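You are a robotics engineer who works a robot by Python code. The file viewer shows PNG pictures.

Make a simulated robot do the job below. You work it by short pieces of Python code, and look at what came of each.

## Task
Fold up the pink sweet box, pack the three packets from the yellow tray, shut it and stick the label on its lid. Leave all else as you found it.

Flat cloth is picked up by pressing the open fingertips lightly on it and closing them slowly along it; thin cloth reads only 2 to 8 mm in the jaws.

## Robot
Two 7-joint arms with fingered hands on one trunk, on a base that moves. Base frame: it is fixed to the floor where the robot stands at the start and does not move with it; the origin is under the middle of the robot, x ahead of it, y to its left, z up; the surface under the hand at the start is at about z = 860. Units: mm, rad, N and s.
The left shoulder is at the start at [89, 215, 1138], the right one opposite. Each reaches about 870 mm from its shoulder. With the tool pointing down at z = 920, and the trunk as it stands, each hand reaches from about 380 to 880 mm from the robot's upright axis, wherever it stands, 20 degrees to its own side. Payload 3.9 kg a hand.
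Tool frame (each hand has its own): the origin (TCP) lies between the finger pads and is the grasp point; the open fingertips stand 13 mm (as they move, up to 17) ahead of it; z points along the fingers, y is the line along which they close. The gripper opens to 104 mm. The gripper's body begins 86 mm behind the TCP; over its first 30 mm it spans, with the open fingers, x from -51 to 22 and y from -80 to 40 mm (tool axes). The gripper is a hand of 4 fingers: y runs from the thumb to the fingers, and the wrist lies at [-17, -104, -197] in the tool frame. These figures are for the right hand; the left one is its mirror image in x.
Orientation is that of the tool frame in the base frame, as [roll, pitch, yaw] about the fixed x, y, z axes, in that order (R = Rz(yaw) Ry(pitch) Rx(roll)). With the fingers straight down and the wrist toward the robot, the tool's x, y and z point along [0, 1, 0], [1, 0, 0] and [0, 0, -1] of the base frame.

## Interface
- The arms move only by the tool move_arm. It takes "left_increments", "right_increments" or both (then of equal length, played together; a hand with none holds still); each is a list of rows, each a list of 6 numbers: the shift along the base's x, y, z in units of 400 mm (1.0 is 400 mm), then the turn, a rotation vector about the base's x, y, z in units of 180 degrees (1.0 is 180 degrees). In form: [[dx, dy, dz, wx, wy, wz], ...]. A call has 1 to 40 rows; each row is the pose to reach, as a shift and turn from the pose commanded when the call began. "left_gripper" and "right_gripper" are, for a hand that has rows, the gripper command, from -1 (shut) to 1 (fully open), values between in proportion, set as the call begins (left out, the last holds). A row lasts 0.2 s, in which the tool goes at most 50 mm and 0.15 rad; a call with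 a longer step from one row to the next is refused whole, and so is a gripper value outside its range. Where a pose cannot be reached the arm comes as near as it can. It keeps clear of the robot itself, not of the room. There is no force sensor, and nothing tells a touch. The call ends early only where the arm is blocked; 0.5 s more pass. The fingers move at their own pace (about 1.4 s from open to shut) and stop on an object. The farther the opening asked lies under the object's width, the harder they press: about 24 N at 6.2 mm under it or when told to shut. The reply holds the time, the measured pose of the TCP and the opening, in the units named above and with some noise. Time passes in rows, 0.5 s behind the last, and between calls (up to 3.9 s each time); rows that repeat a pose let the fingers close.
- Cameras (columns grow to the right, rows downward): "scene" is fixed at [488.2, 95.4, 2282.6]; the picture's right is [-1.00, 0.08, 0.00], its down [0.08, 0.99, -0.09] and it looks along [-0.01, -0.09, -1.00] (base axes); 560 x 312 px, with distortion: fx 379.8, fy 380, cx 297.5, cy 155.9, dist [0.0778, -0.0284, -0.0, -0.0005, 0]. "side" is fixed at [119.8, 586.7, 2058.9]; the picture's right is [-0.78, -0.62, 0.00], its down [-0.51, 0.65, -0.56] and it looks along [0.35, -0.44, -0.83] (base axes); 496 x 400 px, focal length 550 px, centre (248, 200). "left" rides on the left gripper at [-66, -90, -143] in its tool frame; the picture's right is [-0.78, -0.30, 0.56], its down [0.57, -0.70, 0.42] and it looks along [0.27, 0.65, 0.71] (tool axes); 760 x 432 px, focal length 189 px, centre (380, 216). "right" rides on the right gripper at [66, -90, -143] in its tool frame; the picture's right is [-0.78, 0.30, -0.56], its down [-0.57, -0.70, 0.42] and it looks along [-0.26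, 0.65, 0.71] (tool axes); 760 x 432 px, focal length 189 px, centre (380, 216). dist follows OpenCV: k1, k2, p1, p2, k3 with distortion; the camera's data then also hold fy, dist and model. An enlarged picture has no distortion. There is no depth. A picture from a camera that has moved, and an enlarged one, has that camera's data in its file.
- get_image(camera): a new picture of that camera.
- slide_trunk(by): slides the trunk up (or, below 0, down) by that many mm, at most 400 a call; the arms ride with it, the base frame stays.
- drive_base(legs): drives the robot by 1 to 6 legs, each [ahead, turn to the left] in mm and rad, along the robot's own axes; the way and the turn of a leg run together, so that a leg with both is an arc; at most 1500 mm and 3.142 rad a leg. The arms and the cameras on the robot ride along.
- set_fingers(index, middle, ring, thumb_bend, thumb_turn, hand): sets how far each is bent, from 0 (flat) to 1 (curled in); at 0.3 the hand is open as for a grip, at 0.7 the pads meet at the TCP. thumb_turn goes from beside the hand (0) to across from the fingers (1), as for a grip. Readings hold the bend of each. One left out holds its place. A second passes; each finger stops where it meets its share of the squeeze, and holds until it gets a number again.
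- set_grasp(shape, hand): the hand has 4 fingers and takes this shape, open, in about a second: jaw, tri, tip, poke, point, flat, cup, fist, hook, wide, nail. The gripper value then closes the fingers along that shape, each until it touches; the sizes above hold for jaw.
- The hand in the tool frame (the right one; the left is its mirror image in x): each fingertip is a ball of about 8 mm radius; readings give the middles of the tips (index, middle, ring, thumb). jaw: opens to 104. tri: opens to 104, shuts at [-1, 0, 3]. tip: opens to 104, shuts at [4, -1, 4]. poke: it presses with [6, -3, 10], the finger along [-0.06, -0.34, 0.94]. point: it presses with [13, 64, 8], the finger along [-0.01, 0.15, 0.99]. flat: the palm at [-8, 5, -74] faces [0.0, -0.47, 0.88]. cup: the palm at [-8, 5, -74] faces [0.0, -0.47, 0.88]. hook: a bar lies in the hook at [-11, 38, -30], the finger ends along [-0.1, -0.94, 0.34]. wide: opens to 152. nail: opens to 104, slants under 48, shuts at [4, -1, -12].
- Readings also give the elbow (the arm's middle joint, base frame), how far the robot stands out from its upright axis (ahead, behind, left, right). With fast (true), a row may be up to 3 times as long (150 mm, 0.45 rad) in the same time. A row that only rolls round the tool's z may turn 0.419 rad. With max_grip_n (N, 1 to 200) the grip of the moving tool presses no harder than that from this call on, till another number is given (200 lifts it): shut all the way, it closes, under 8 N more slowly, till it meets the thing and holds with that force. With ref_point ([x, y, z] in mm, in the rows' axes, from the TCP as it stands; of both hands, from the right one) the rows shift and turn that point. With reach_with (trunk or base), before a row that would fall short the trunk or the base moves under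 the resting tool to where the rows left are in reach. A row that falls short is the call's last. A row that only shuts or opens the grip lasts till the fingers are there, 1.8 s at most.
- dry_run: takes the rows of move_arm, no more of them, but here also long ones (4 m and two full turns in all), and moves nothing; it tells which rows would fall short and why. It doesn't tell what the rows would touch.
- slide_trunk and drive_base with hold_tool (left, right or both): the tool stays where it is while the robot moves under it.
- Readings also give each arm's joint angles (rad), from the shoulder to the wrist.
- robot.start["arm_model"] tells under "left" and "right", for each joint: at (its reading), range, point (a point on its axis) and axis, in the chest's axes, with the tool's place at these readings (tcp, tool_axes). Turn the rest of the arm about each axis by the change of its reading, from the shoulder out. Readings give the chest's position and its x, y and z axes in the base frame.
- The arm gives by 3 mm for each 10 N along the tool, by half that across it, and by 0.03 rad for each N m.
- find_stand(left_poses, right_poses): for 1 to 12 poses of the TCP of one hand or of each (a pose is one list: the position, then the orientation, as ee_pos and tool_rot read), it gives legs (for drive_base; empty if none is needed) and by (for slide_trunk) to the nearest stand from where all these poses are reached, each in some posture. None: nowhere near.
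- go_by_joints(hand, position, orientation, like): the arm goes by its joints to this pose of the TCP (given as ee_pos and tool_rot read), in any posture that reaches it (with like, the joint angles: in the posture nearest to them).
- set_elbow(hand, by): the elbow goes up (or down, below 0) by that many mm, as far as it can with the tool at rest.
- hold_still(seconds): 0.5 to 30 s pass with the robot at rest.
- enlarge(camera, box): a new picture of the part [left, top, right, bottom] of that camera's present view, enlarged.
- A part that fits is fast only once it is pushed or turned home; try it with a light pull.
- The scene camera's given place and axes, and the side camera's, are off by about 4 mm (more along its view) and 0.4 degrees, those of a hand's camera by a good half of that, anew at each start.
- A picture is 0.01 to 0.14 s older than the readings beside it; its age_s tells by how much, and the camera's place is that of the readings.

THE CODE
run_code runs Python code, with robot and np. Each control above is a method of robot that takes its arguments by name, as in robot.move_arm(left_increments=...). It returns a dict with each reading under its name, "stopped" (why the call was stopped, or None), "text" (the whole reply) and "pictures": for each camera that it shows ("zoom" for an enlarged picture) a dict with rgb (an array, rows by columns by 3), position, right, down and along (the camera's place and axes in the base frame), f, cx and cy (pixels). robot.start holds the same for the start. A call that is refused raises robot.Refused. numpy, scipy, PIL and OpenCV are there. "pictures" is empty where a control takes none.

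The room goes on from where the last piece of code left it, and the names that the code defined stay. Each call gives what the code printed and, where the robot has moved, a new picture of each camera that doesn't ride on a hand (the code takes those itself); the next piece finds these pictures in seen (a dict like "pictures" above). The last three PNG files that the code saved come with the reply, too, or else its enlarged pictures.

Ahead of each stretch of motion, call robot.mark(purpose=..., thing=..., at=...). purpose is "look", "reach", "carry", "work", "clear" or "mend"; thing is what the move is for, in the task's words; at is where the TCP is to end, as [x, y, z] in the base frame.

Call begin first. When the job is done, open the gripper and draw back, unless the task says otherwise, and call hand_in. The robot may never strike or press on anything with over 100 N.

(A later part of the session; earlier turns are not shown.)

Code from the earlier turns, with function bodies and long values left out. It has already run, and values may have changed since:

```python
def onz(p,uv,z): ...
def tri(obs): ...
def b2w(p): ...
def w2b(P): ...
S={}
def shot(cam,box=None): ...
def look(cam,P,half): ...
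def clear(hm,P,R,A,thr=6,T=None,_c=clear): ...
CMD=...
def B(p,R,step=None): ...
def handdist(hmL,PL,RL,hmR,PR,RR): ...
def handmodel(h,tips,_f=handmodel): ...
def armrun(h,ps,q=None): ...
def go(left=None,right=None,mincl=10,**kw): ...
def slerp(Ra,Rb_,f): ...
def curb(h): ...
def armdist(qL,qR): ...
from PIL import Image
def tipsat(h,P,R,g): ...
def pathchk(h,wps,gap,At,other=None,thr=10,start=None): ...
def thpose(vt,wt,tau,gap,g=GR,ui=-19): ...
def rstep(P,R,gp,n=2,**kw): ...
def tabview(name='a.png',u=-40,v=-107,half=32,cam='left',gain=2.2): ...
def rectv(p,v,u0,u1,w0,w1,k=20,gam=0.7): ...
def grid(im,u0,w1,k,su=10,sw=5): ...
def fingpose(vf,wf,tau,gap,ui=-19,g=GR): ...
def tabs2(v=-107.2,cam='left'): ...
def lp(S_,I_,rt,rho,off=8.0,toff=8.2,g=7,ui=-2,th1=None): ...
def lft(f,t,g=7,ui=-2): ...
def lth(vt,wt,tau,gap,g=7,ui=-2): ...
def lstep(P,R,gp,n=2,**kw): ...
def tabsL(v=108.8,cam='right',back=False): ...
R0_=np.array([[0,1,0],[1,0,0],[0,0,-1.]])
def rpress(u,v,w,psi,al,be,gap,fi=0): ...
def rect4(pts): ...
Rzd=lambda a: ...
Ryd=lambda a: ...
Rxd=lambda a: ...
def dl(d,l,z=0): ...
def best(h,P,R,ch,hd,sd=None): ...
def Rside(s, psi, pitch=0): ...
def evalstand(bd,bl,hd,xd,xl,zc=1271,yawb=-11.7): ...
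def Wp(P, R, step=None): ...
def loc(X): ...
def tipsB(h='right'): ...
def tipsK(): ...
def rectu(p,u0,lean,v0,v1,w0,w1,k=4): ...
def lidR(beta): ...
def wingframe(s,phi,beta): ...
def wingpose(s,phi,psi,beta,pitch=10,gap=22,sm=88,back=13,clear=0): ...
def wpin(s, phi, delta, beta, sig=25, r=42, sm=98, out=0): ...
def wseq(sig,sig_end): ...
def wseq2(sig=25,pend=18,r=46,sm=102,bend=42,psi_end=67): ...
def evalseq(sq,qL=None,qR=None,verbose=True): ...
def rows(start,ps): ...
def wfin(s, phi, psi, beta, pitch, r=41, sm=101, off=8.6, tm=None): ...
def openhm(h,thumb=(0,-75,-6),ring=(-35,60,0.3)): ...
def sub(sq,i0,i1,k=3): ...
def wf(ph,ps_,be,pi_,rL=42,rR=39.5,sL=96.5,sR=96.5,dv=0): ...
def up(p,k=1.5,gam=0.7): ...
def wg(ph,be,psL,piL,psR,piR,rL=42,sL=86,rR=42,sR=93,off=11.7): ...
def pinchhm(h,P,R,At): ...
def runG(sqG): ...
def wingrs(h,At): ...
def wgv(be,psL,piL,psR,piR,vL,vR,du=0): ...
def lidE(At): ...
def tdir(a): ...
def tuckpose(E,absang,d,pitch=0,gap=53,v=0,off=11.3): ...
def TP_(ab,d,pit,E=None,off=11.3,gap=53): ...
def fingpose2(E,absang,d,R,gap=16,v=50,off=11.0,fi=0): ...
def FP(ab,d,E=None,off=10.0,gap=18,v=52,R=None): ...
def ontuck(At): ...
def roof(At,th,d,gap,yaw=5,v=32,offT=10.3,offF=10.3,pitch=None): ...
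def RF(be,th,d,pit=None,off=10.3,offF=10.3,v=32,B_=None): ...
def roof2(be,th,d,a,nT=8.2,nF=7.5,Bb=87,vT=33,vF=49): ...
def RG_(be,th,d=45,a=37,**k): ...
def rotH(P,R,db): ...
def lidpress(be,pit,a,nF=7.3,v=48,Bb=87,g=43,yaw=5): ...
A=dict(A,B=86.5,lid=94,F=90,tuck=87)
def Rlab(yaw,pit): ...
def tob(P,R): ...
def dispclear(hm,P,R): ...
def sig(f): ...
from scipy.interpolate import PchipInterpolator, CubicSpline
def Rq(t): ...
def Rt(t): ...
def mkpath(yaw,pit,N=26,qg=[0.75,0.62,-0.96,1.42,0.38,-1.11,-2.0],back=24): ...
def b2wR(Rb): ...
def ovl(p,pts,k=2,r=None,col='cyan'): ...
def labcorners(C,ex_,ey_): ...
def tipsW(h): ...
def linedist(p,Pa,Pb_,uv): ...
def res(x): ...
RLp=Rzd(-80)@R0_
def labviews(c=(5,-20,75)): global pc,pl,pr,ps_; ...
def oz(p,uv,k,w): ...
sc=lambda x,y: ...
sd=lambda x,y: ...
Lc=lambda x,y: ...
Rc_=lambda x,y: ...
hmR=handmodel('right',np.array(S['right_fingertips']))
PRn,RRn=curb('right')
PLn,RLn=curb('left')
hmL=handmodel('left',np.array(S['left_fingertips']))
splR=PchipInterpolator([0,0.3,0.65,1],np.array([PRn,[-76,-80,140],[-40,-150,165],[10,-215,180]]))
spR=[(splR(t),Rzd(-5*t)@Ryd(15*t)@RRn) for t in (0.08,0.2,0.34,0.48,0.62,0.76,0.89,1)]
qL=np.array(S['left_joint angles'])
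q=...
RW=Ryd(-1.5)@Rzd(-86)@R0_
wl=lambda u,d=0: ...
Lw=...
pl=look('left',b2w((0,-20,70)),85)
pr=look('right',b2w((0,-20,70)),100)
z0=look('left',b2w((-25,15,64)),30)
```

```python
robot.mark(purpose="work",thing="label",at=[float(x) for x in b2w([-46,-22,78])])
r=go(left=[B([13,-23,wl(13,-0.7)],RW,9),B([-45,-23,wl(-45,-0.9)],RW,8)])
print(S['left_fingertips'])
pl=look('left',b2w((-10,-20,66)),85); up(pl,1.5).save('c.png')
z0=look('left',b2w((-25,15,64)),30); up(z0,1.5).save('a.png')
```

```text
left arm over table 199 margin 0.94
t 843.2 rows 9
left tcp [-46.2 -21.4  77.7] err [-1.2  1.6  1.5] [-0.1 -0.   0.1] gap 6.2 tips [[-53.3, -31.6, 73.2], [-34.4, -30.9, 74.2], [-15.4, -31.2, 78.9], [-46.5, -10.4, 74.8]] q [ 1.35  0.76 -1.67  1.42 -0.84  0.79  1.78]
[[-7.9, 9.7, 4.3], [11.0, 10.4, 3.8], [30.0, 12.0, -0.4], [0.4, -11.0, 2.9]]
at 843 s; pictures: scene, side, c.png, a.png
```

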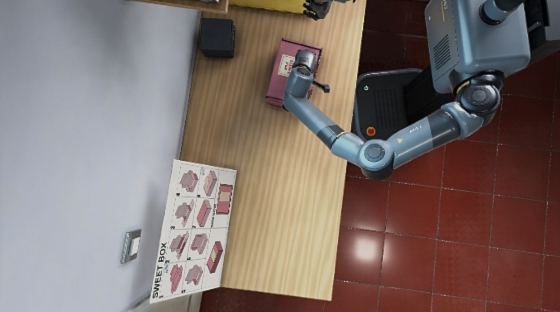

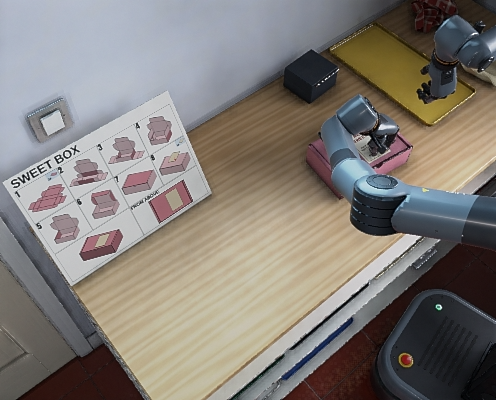

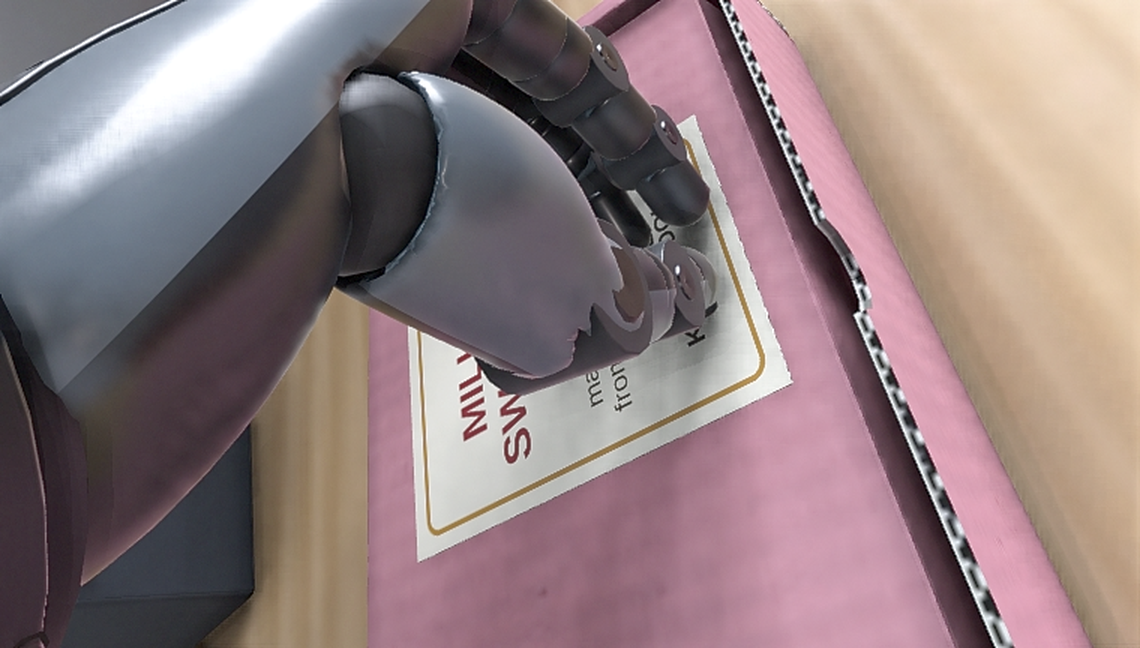

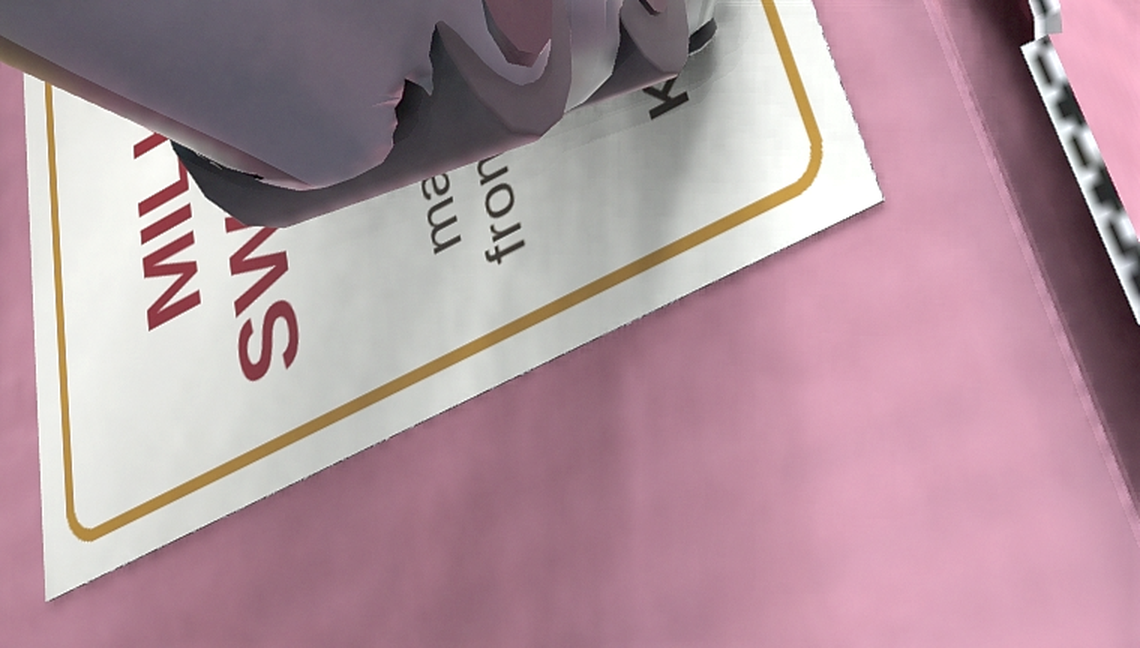

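```python
robot.mark(purpose="work",thing="label",at=[float(x) for x in b2w([42,-22,80])])
r=go(left=[B([-45,-23,82],RW),B([-44.5,-23,85],RW),B([-44,-23.5,84],RW),B([-44,-23.5,80],RW),B([-44,-23.5,wl(-44,-1.2)],RW),B([-43,-23.5,wl(-43,-1.4)],RW),B([-40,-23.5,wl(-40,-1.4)],RW),B([-1,-23.5,wl(-1,-1.2)],RW,7)],lg=34)
print(S['left_fingertips'])
pl=look('left',b2w((-5,-20,66)),85); up(pl,1.5).save('a.png')
z0=look('left',b2w((-5,3,66)),25); up(z0,1.5).save('b.png')
z0=look('left',b2w((-5,-48,66)),25); up(z0,1.5).save('c.png')
```

```text
left arm over table 198 margin 0.92
t 846.1 rows 13
left tcp [ -5.  -24.4  79.1] err [-4.  -0.9  2. ] [0.1 0.4 0.4] gap 33.4 tips [[-11.7, -50.5, 75.0], [7.6, -48.7, 75.0], [29.4, -47.3, 79.3], [-5.5, 0.8, 76.6]] q [ 1.36  0.63 -1.65  1.2  -0.79  0.87  1.73]
[[-8.8, 25.6, 3.9], [10.6, 25.2, 4.3], [32.5, 25.5, 0.4], [1.3, -25.1, 2.5]]
at 846 s; pictures: scene, side, a.png, b.png, c.png
```

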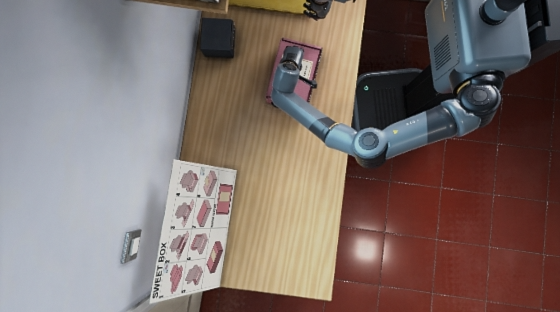

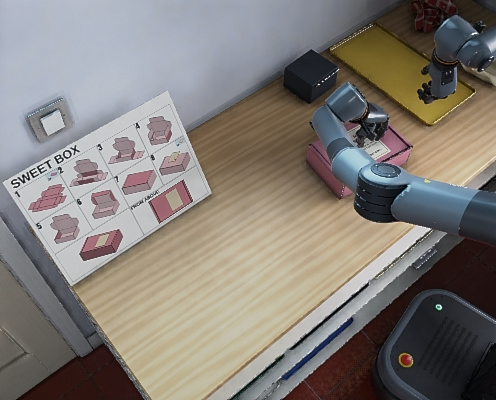

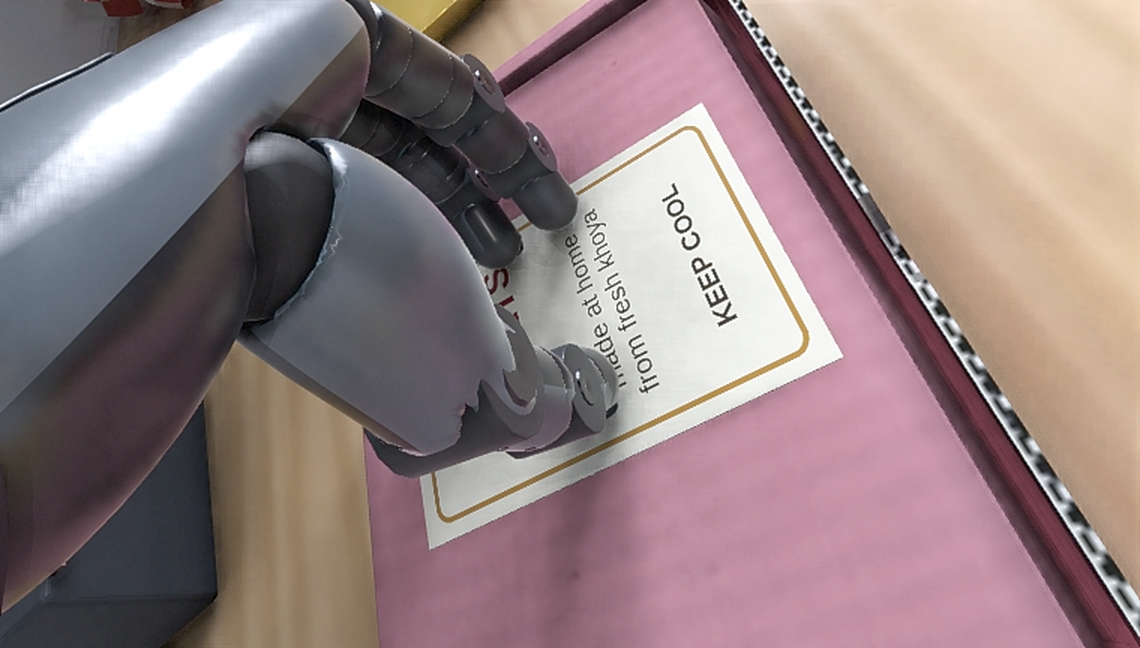

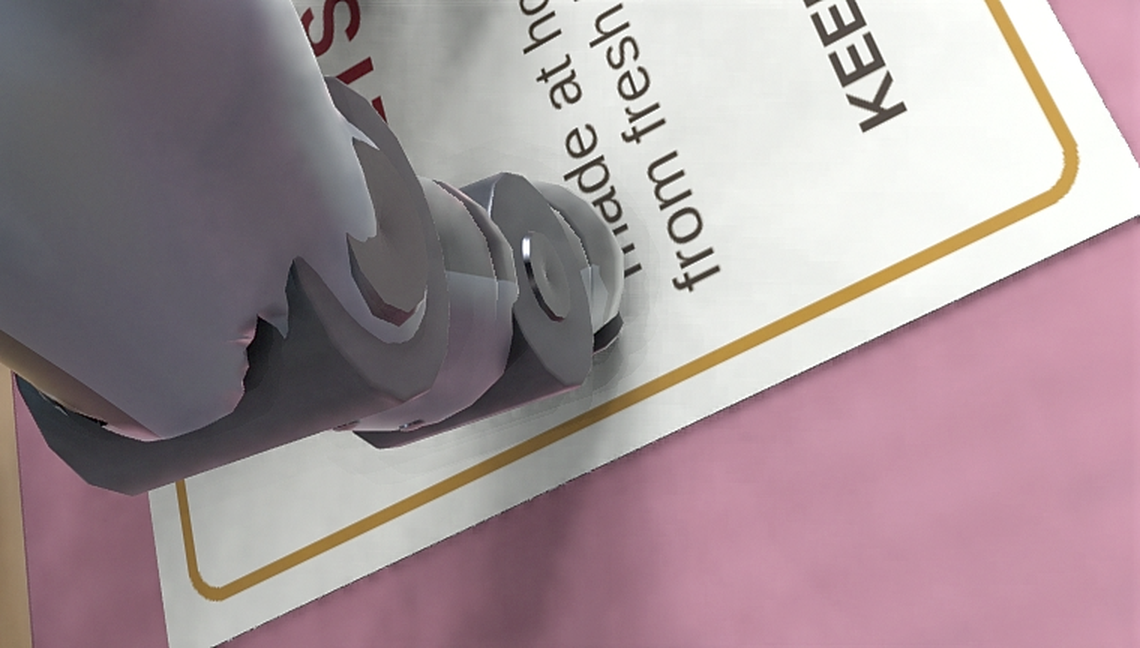

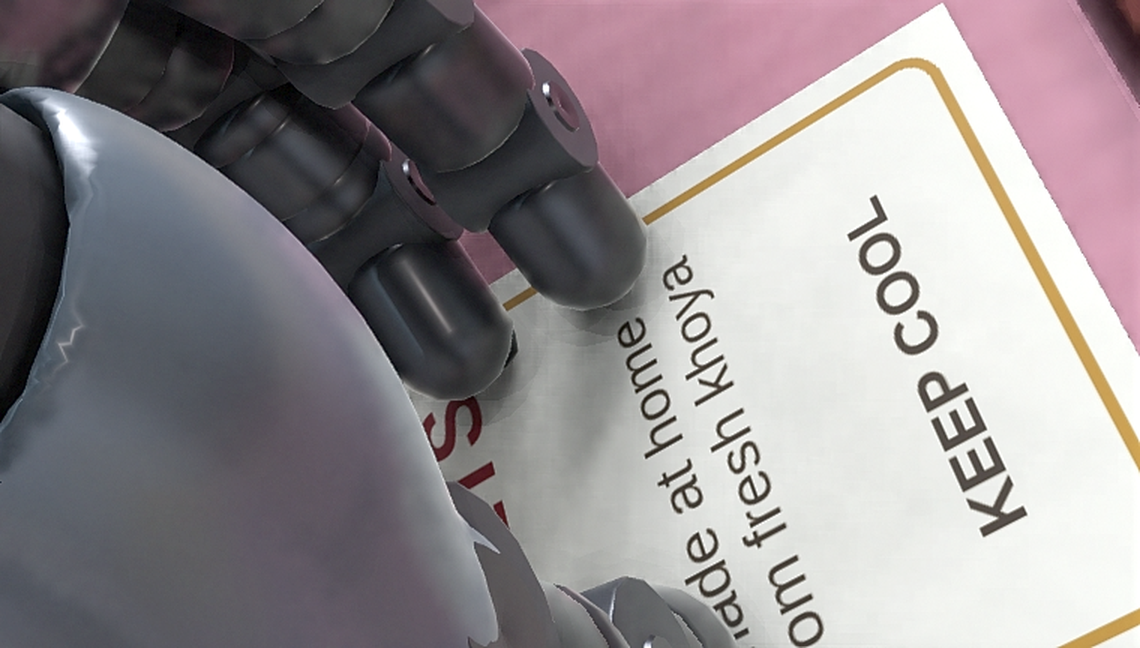

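```python
RT=Rxd(-3)@RW; RF=Rxd(3)@RW
robot.mark(purpose="work",thing="label",at=[float(x) for x in b2w([-42,-22,79])])
r=go(left=[B([4,-22.5,wl(4,0.2)],RT),B([45,-22,wl(45,0.2)],RT,8),B([45.5,-22,wl(45,0.2)],RT),B([42,-23.5,wl(42,-0.6)],RW),B([39,-24,wl(39,0.2)],RF),B([-44,-24,wl(-44,0.0)],RF,8)])
print(S['left_fingertips'])
pl=look('left',b2w((-10,-20,66)),85); up(pl,1.5).save('a.png')
r=go(left=[B([-44,-23,wl(-44,-0.8)],RW),B([-43,-22,wl(-43,0)],RT),B([-39,-22,wl(-39,0)],RT),B([8,-22,wl(8,0.2)],RT,8)])
print(S['left_fingertips'])
pl=look('left',b2w((-5,-20,66)),85); up(pl,1.5).save('b.png')
```

```text
left arm over table 191 margin 0.82
t 850.7 rows 21
left tcp [-45.5 -22.6  79.1] err [-1.5  1.4  2. ] [-0.6 -0.2  0.2] gap 34.5 tips [[-52.2, -48.6, 73.9], [-32.9, -46.8, 74.2], [-11.2, -45.7, 78.8], [-47.3, 3.7, 77.6]] q [ 1.38  0.74 -1.69  1.42 -0.87  0.78  1.84]
[[-8.8, 25.6, 3.9], [10.6, 25.2, 4.3], [32.5, 25.5, 0.4], [0.0, -26.3, 2.6]]
left arm over table 190 margin 0.92
t 852.8 rows 9
left tcp [  4.4 -22.1  80.7] err [-3.6 -0.1  2.1] [-0.1  0.2  0.1] gap 34.4 tips [[-2.5, -48.4, 78.1], [16.8, -46.6, 78.0], [38.6, -45.1, 82.3], [2.6, 4.0, 76.7]] q [ 1.32  0.62 -1.61  1.14 -0.74  0.91  1.66]
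[[-8.8, 25.6, 3.9], [10.6, 25.2, 4.3], [32.5, 25.5, 0.4], [0.0, -26.3, 2.6]]
at 853 s; pictures: scene, side, a.png, b.png
```

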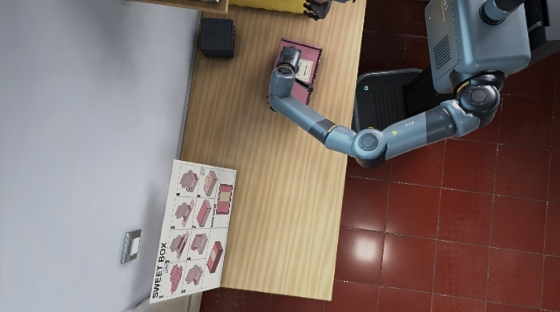

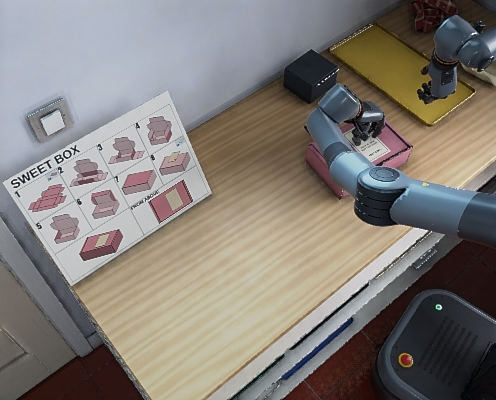

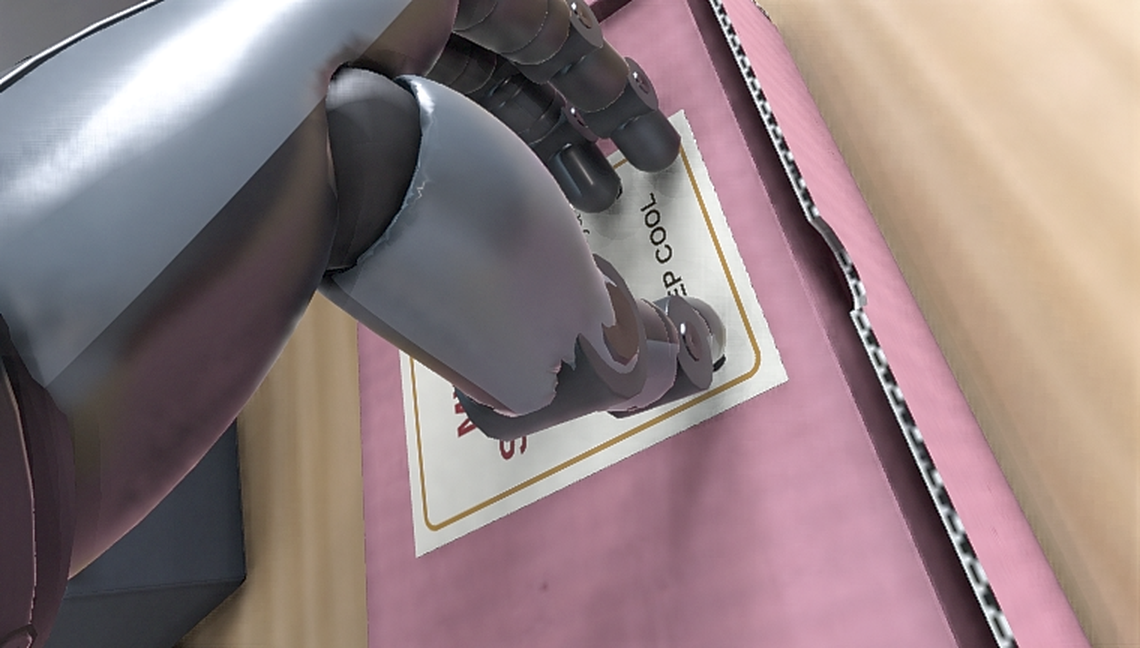

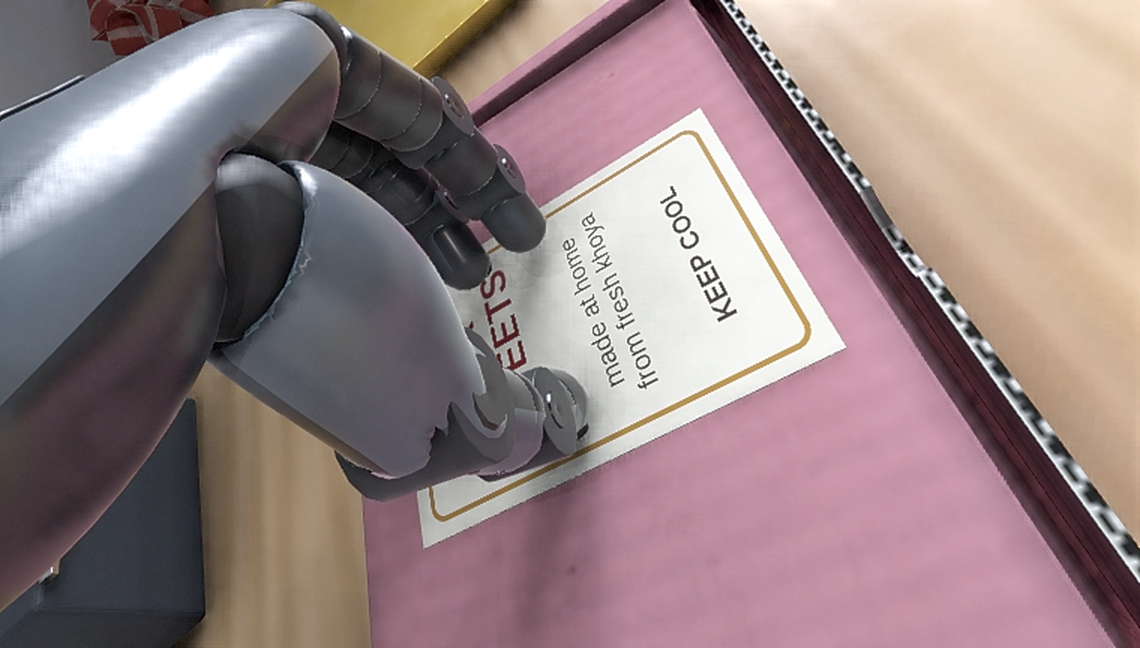

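```python
PLn,RLn=curb('left'); PRn,RRn=curb('right')
robot.mark(purpose="clear",thing="pink sweet box",at=[float(x) for x in b2w([-40,250,190])])
Lw=[B(PLn+[0,0,10],RLn),B(PLn+[0,4,32],RW),B([2,15,140],RW),B([-6,55,162],Rzd(3)@RW),B([-15,100,176],Rzd(6)@RW),B([-24,145,185],Rzd(9)@RW),B([-32,190,189],Rzd(12)@RW),B([-37,228,190],Rzd(14)@RW),B([-40,250,190],Rzd(15)@RW)]
Lw=[(*w,50) for w in Lw]
r=go(left=Lw,right=[B(PRn+[10,-20,25],RRn)],lg=104,rg=104,hold=1)
print(S['left_finger_gap'],S['right_finger_gap'])
pc=look('scene',b2w([0,0,70]),150); ps_=look('side',b2w([0,0,60]),160); pl=look('left',b2w([0,0,55]),130)
up(pc,2).save('a.png'); up(ps_,2).save('b.png'); up(pl,1.5).save('c.png')
```

```text
left arm over table 201 margin 0.82
right arm over table 334 margin 0.21
t 855.9 rows 10
left tcp [-42.6 249.2 190. ] err [-2.6 -0.8  0. ] [-0.1 -0.  -0.1] gap 102.8 tips [[-35.4, 191.6, 186.8], [-12.6, 196.4, 186.7], [10.3, 204.3, 190.4], [-62.2, 305.6, 189.1]] q [ 1.34  1.23 -1.57  1.27 -0.66  1.14  1.57]
right tcp [  17.3 -235.2  202.8] err [-2.7 -0.2 -2.2] [ 0.1  0.1 -0.1] gap 103.6 tips [[-24.1, -244.3, 161.5], [-20.3, -221.2, 157.4], [-19.4, -197.9, 157.2], [60.7, -239.1, 243.8]] q [ 1.1   1.37 -1.08  2.31  1.45 -1.61 -1.44]
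102.8 103.6
at 856 s; pictures: scene, side, a.png, b.png, c.png
```

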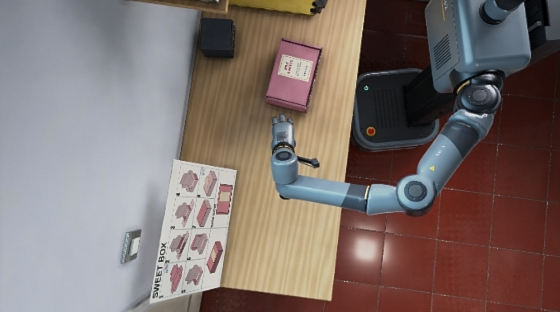

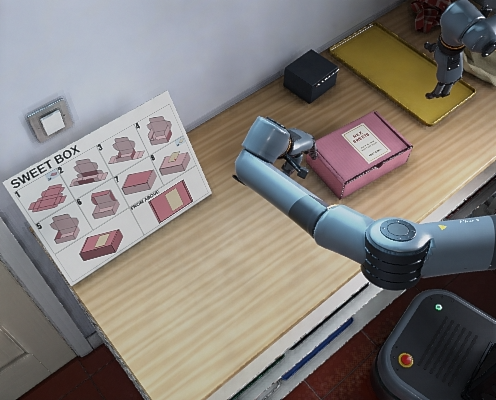

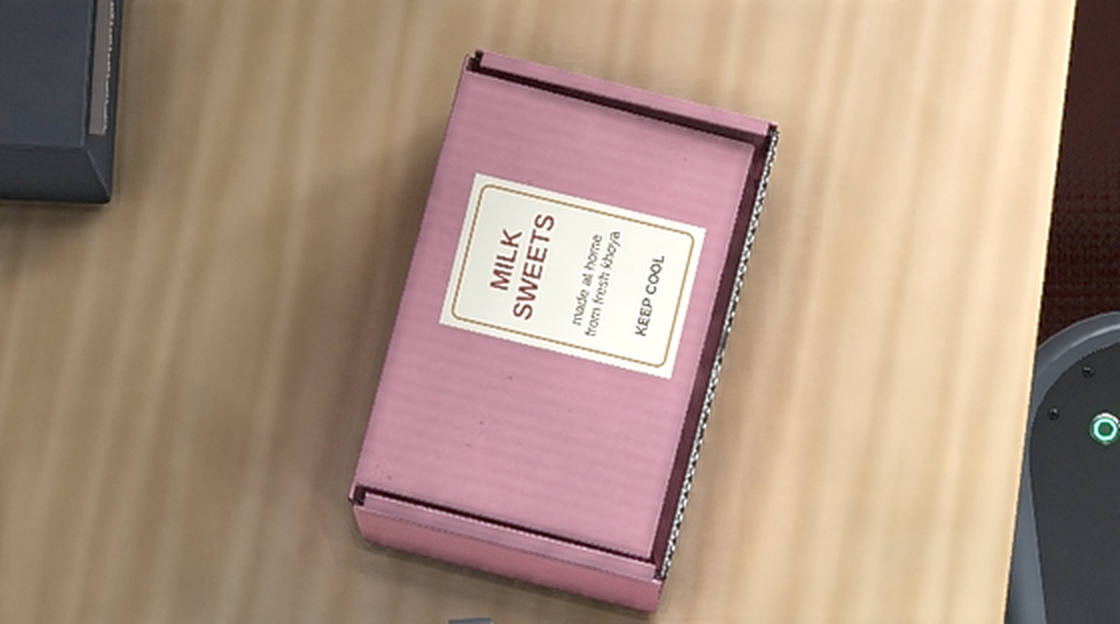

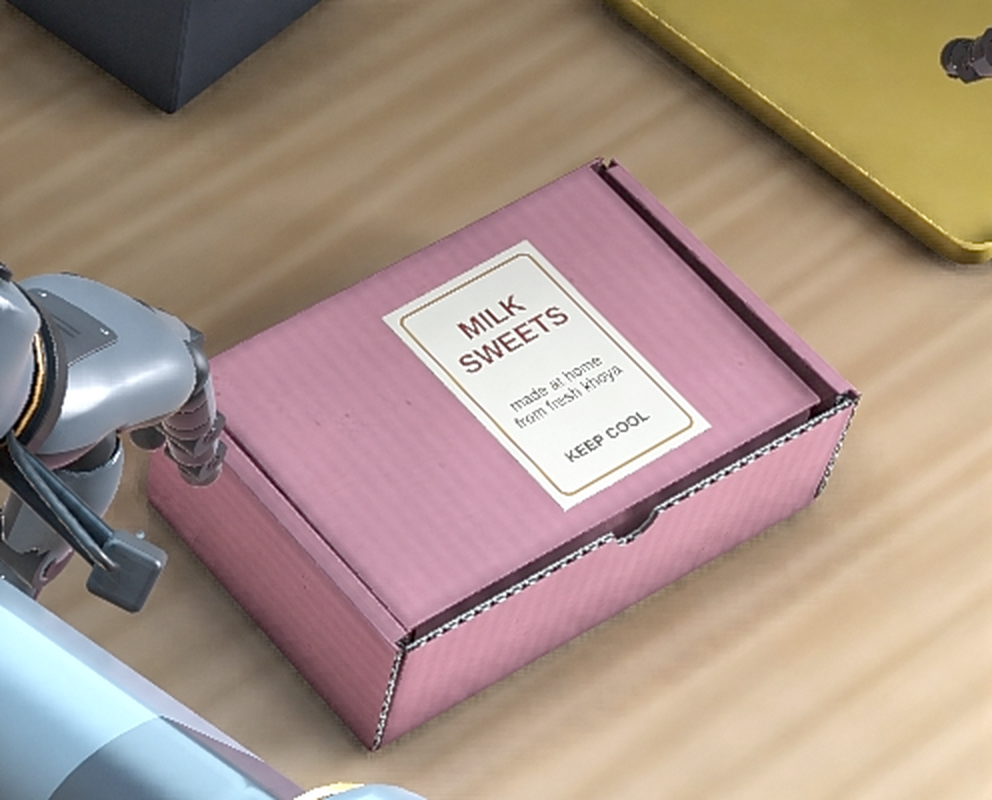

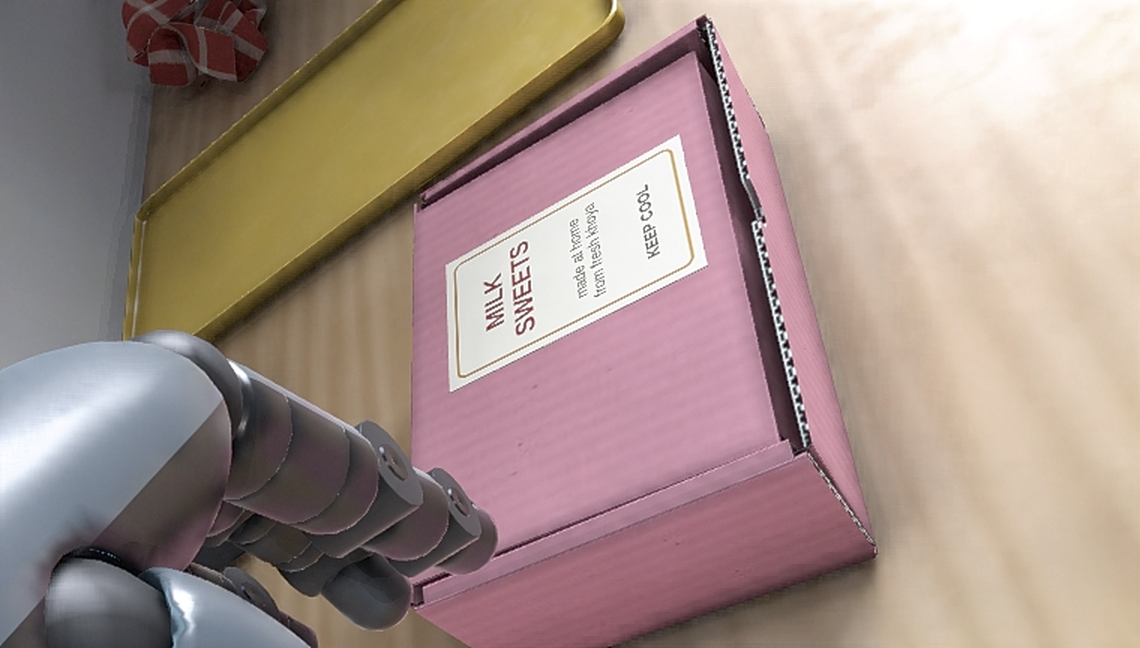

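```python
Lb=[w2b(tri([(pc,np.array(a)/2),(ps_,np.array(b)/2)])[0]) for a,b in (((476,173),(526,240)),((439,322),(382,317)),((670,379),(563,511)),((705,228),(711,427)))]
print(np.round(Lb,1),np.mean(Lb,0).round(1))
for nm,a,b in (('BR',(467,69),(594,167)),('FR',(753,145),(818,406)),('FL',(651,557),(411,632))): print(nm,w2b(tri([(pc,np.array(a)/2),(ps_,np.array(b)/2)])[0]).round(1))
s0=robot.start['pictures']; n1=shot('side'); n2=shot('scene')
im=Image.new('RGB',(992*2,800)); im.paste(up(s0['side'],2),(0,0)); im.paste(up(n1,2),(992,0)); im.resize((1488,600)).save('a.png')
im=Image.new('RGB',(1120,624*2)); im.paste(up(s0['scene'],2),(0,0)); im.paste(up(n2,2),(0,624)); im.save('b.png')
z=look('left',b2w((-5,-20,65)),60); up(z,1.5).save('c.png')
```

```text
[[ 58.  -59.6  66.4]
 [ 57.1  16.5  67.1]
 [-57.1  16.2  63.1]
 [-55.9 -61.2  61.8]] [  0.5 -22.   64.6]
BR [  74.7 -109.7   65.4]
FR [ -68.4 -109.    56. ]
FL [-69.3 102.2  61.4]
at 856 s; pictures: a.png, b.png, c.png
```

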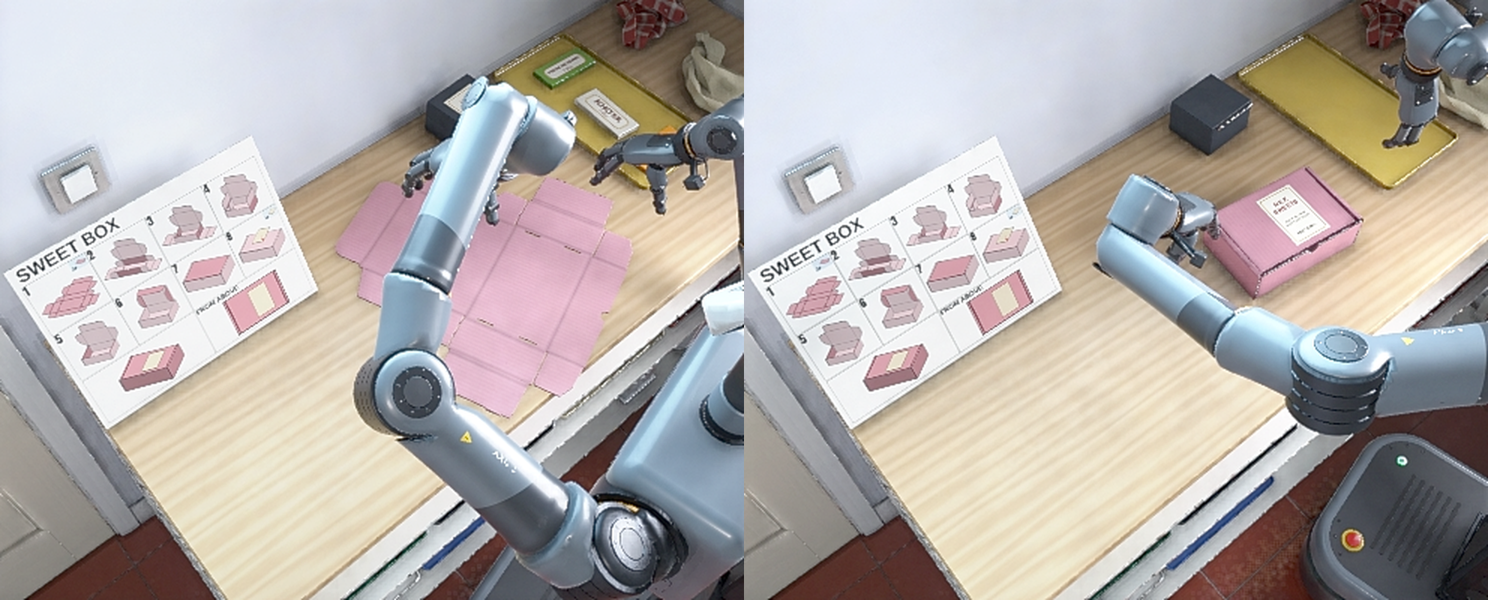

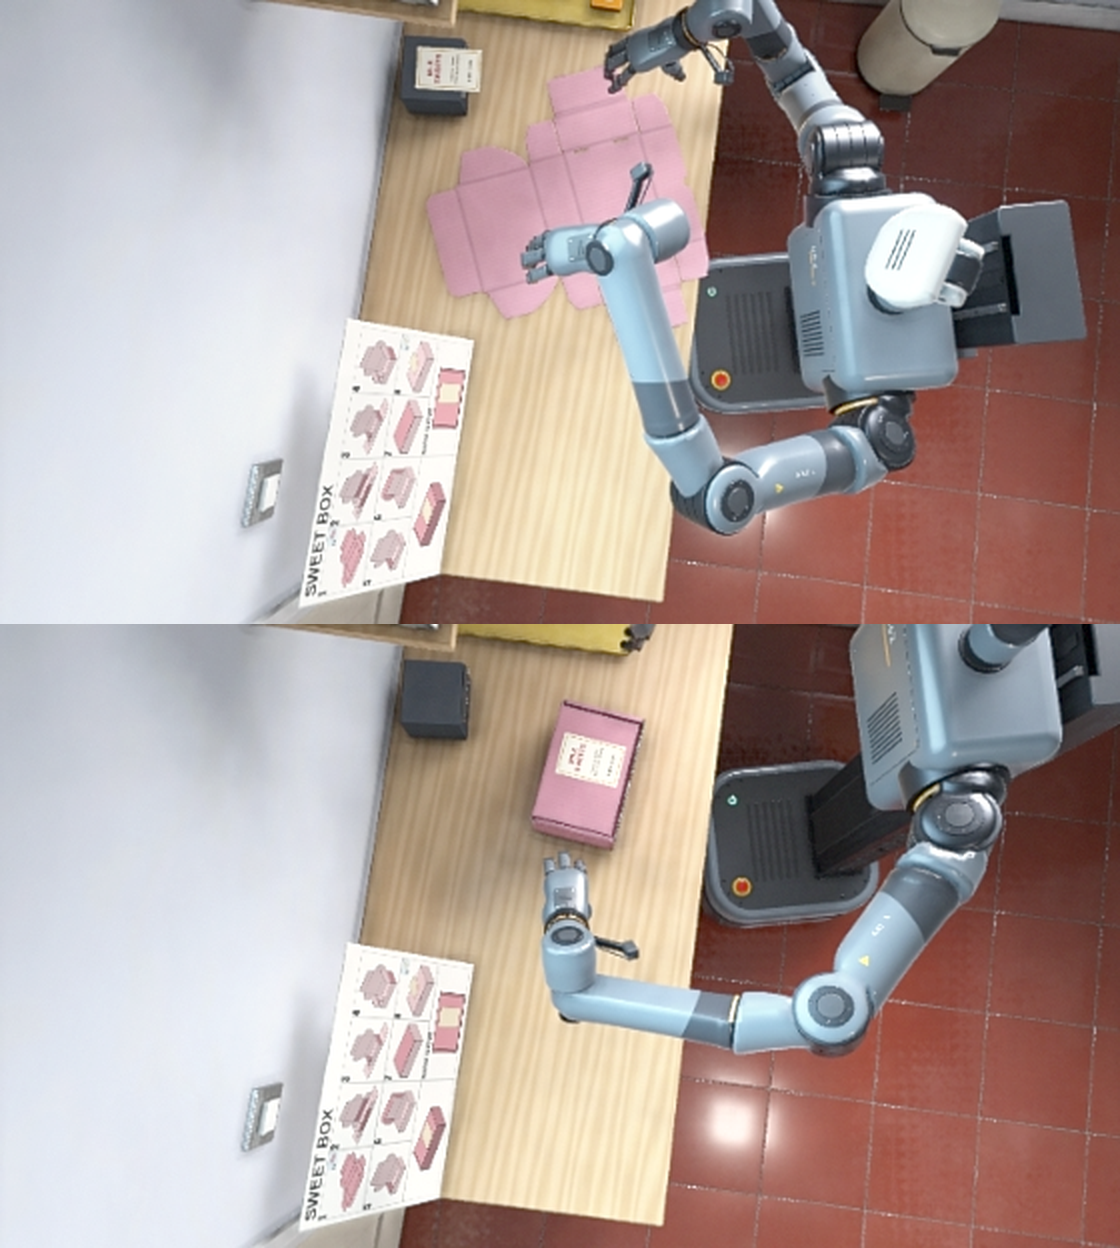

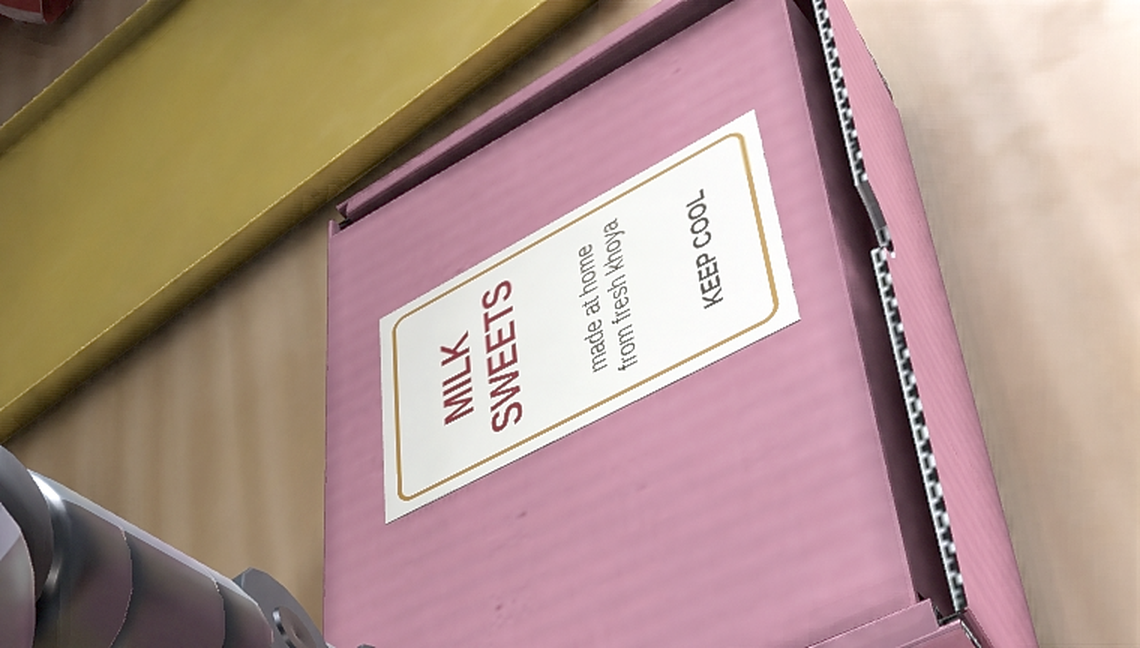

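```python
a=shot('right'); b=shot('left'); c=shot('scene',[400,0,560,90])
print(onz(s0['scene'],np.array([893,100])/2,20), onz(s0['scene'],np.array([900,60])/2,0))
up(a,1.5).save('a.png'); up(b,1.5).save('b.png'); up(c,2).save('c.png')
```

```text
[-491.93 -678.61   20.  ] [-537.11 -810.77    0.  ]
at 856 s; pictures: a.png, b.png, c.png
```

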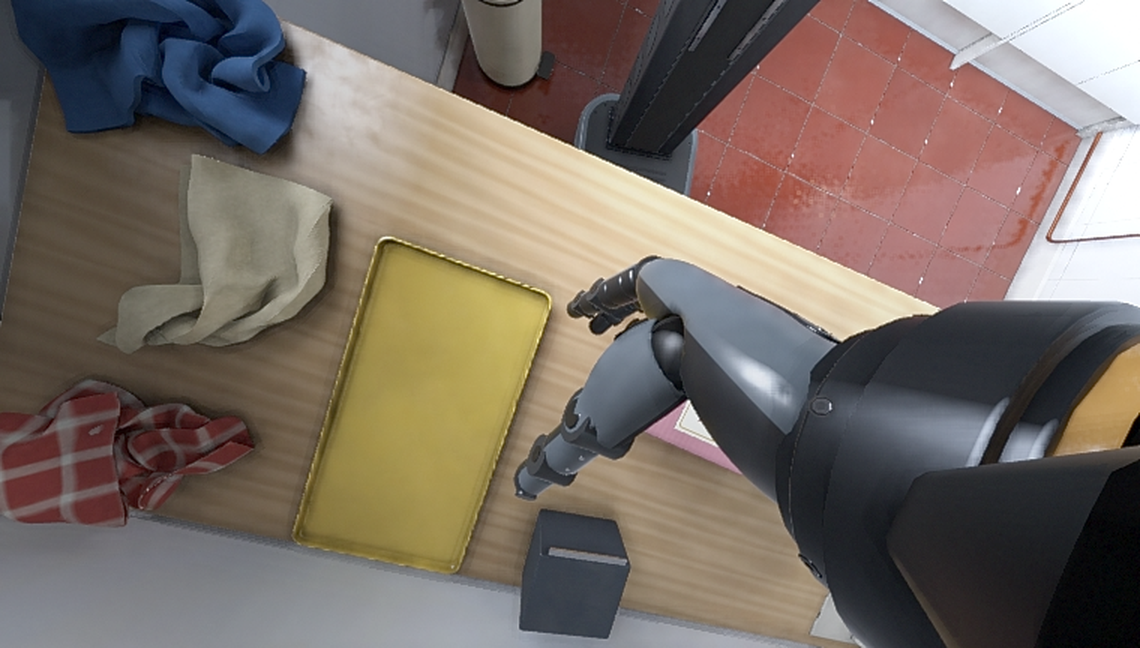

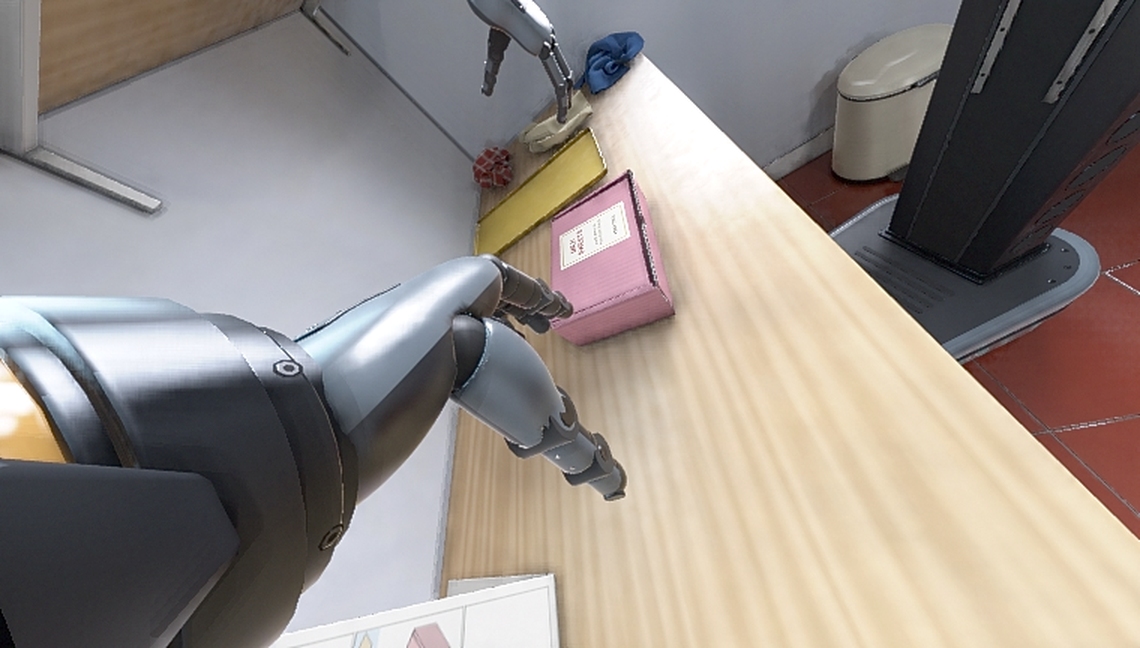

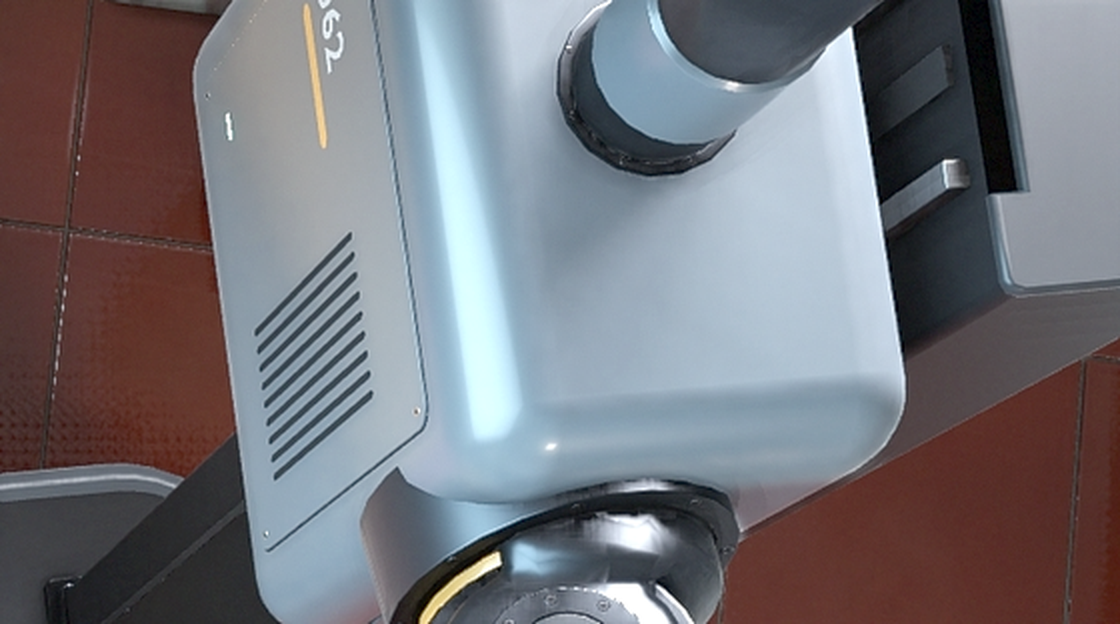

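Request:
hand_in()

```text
Handed in.
```

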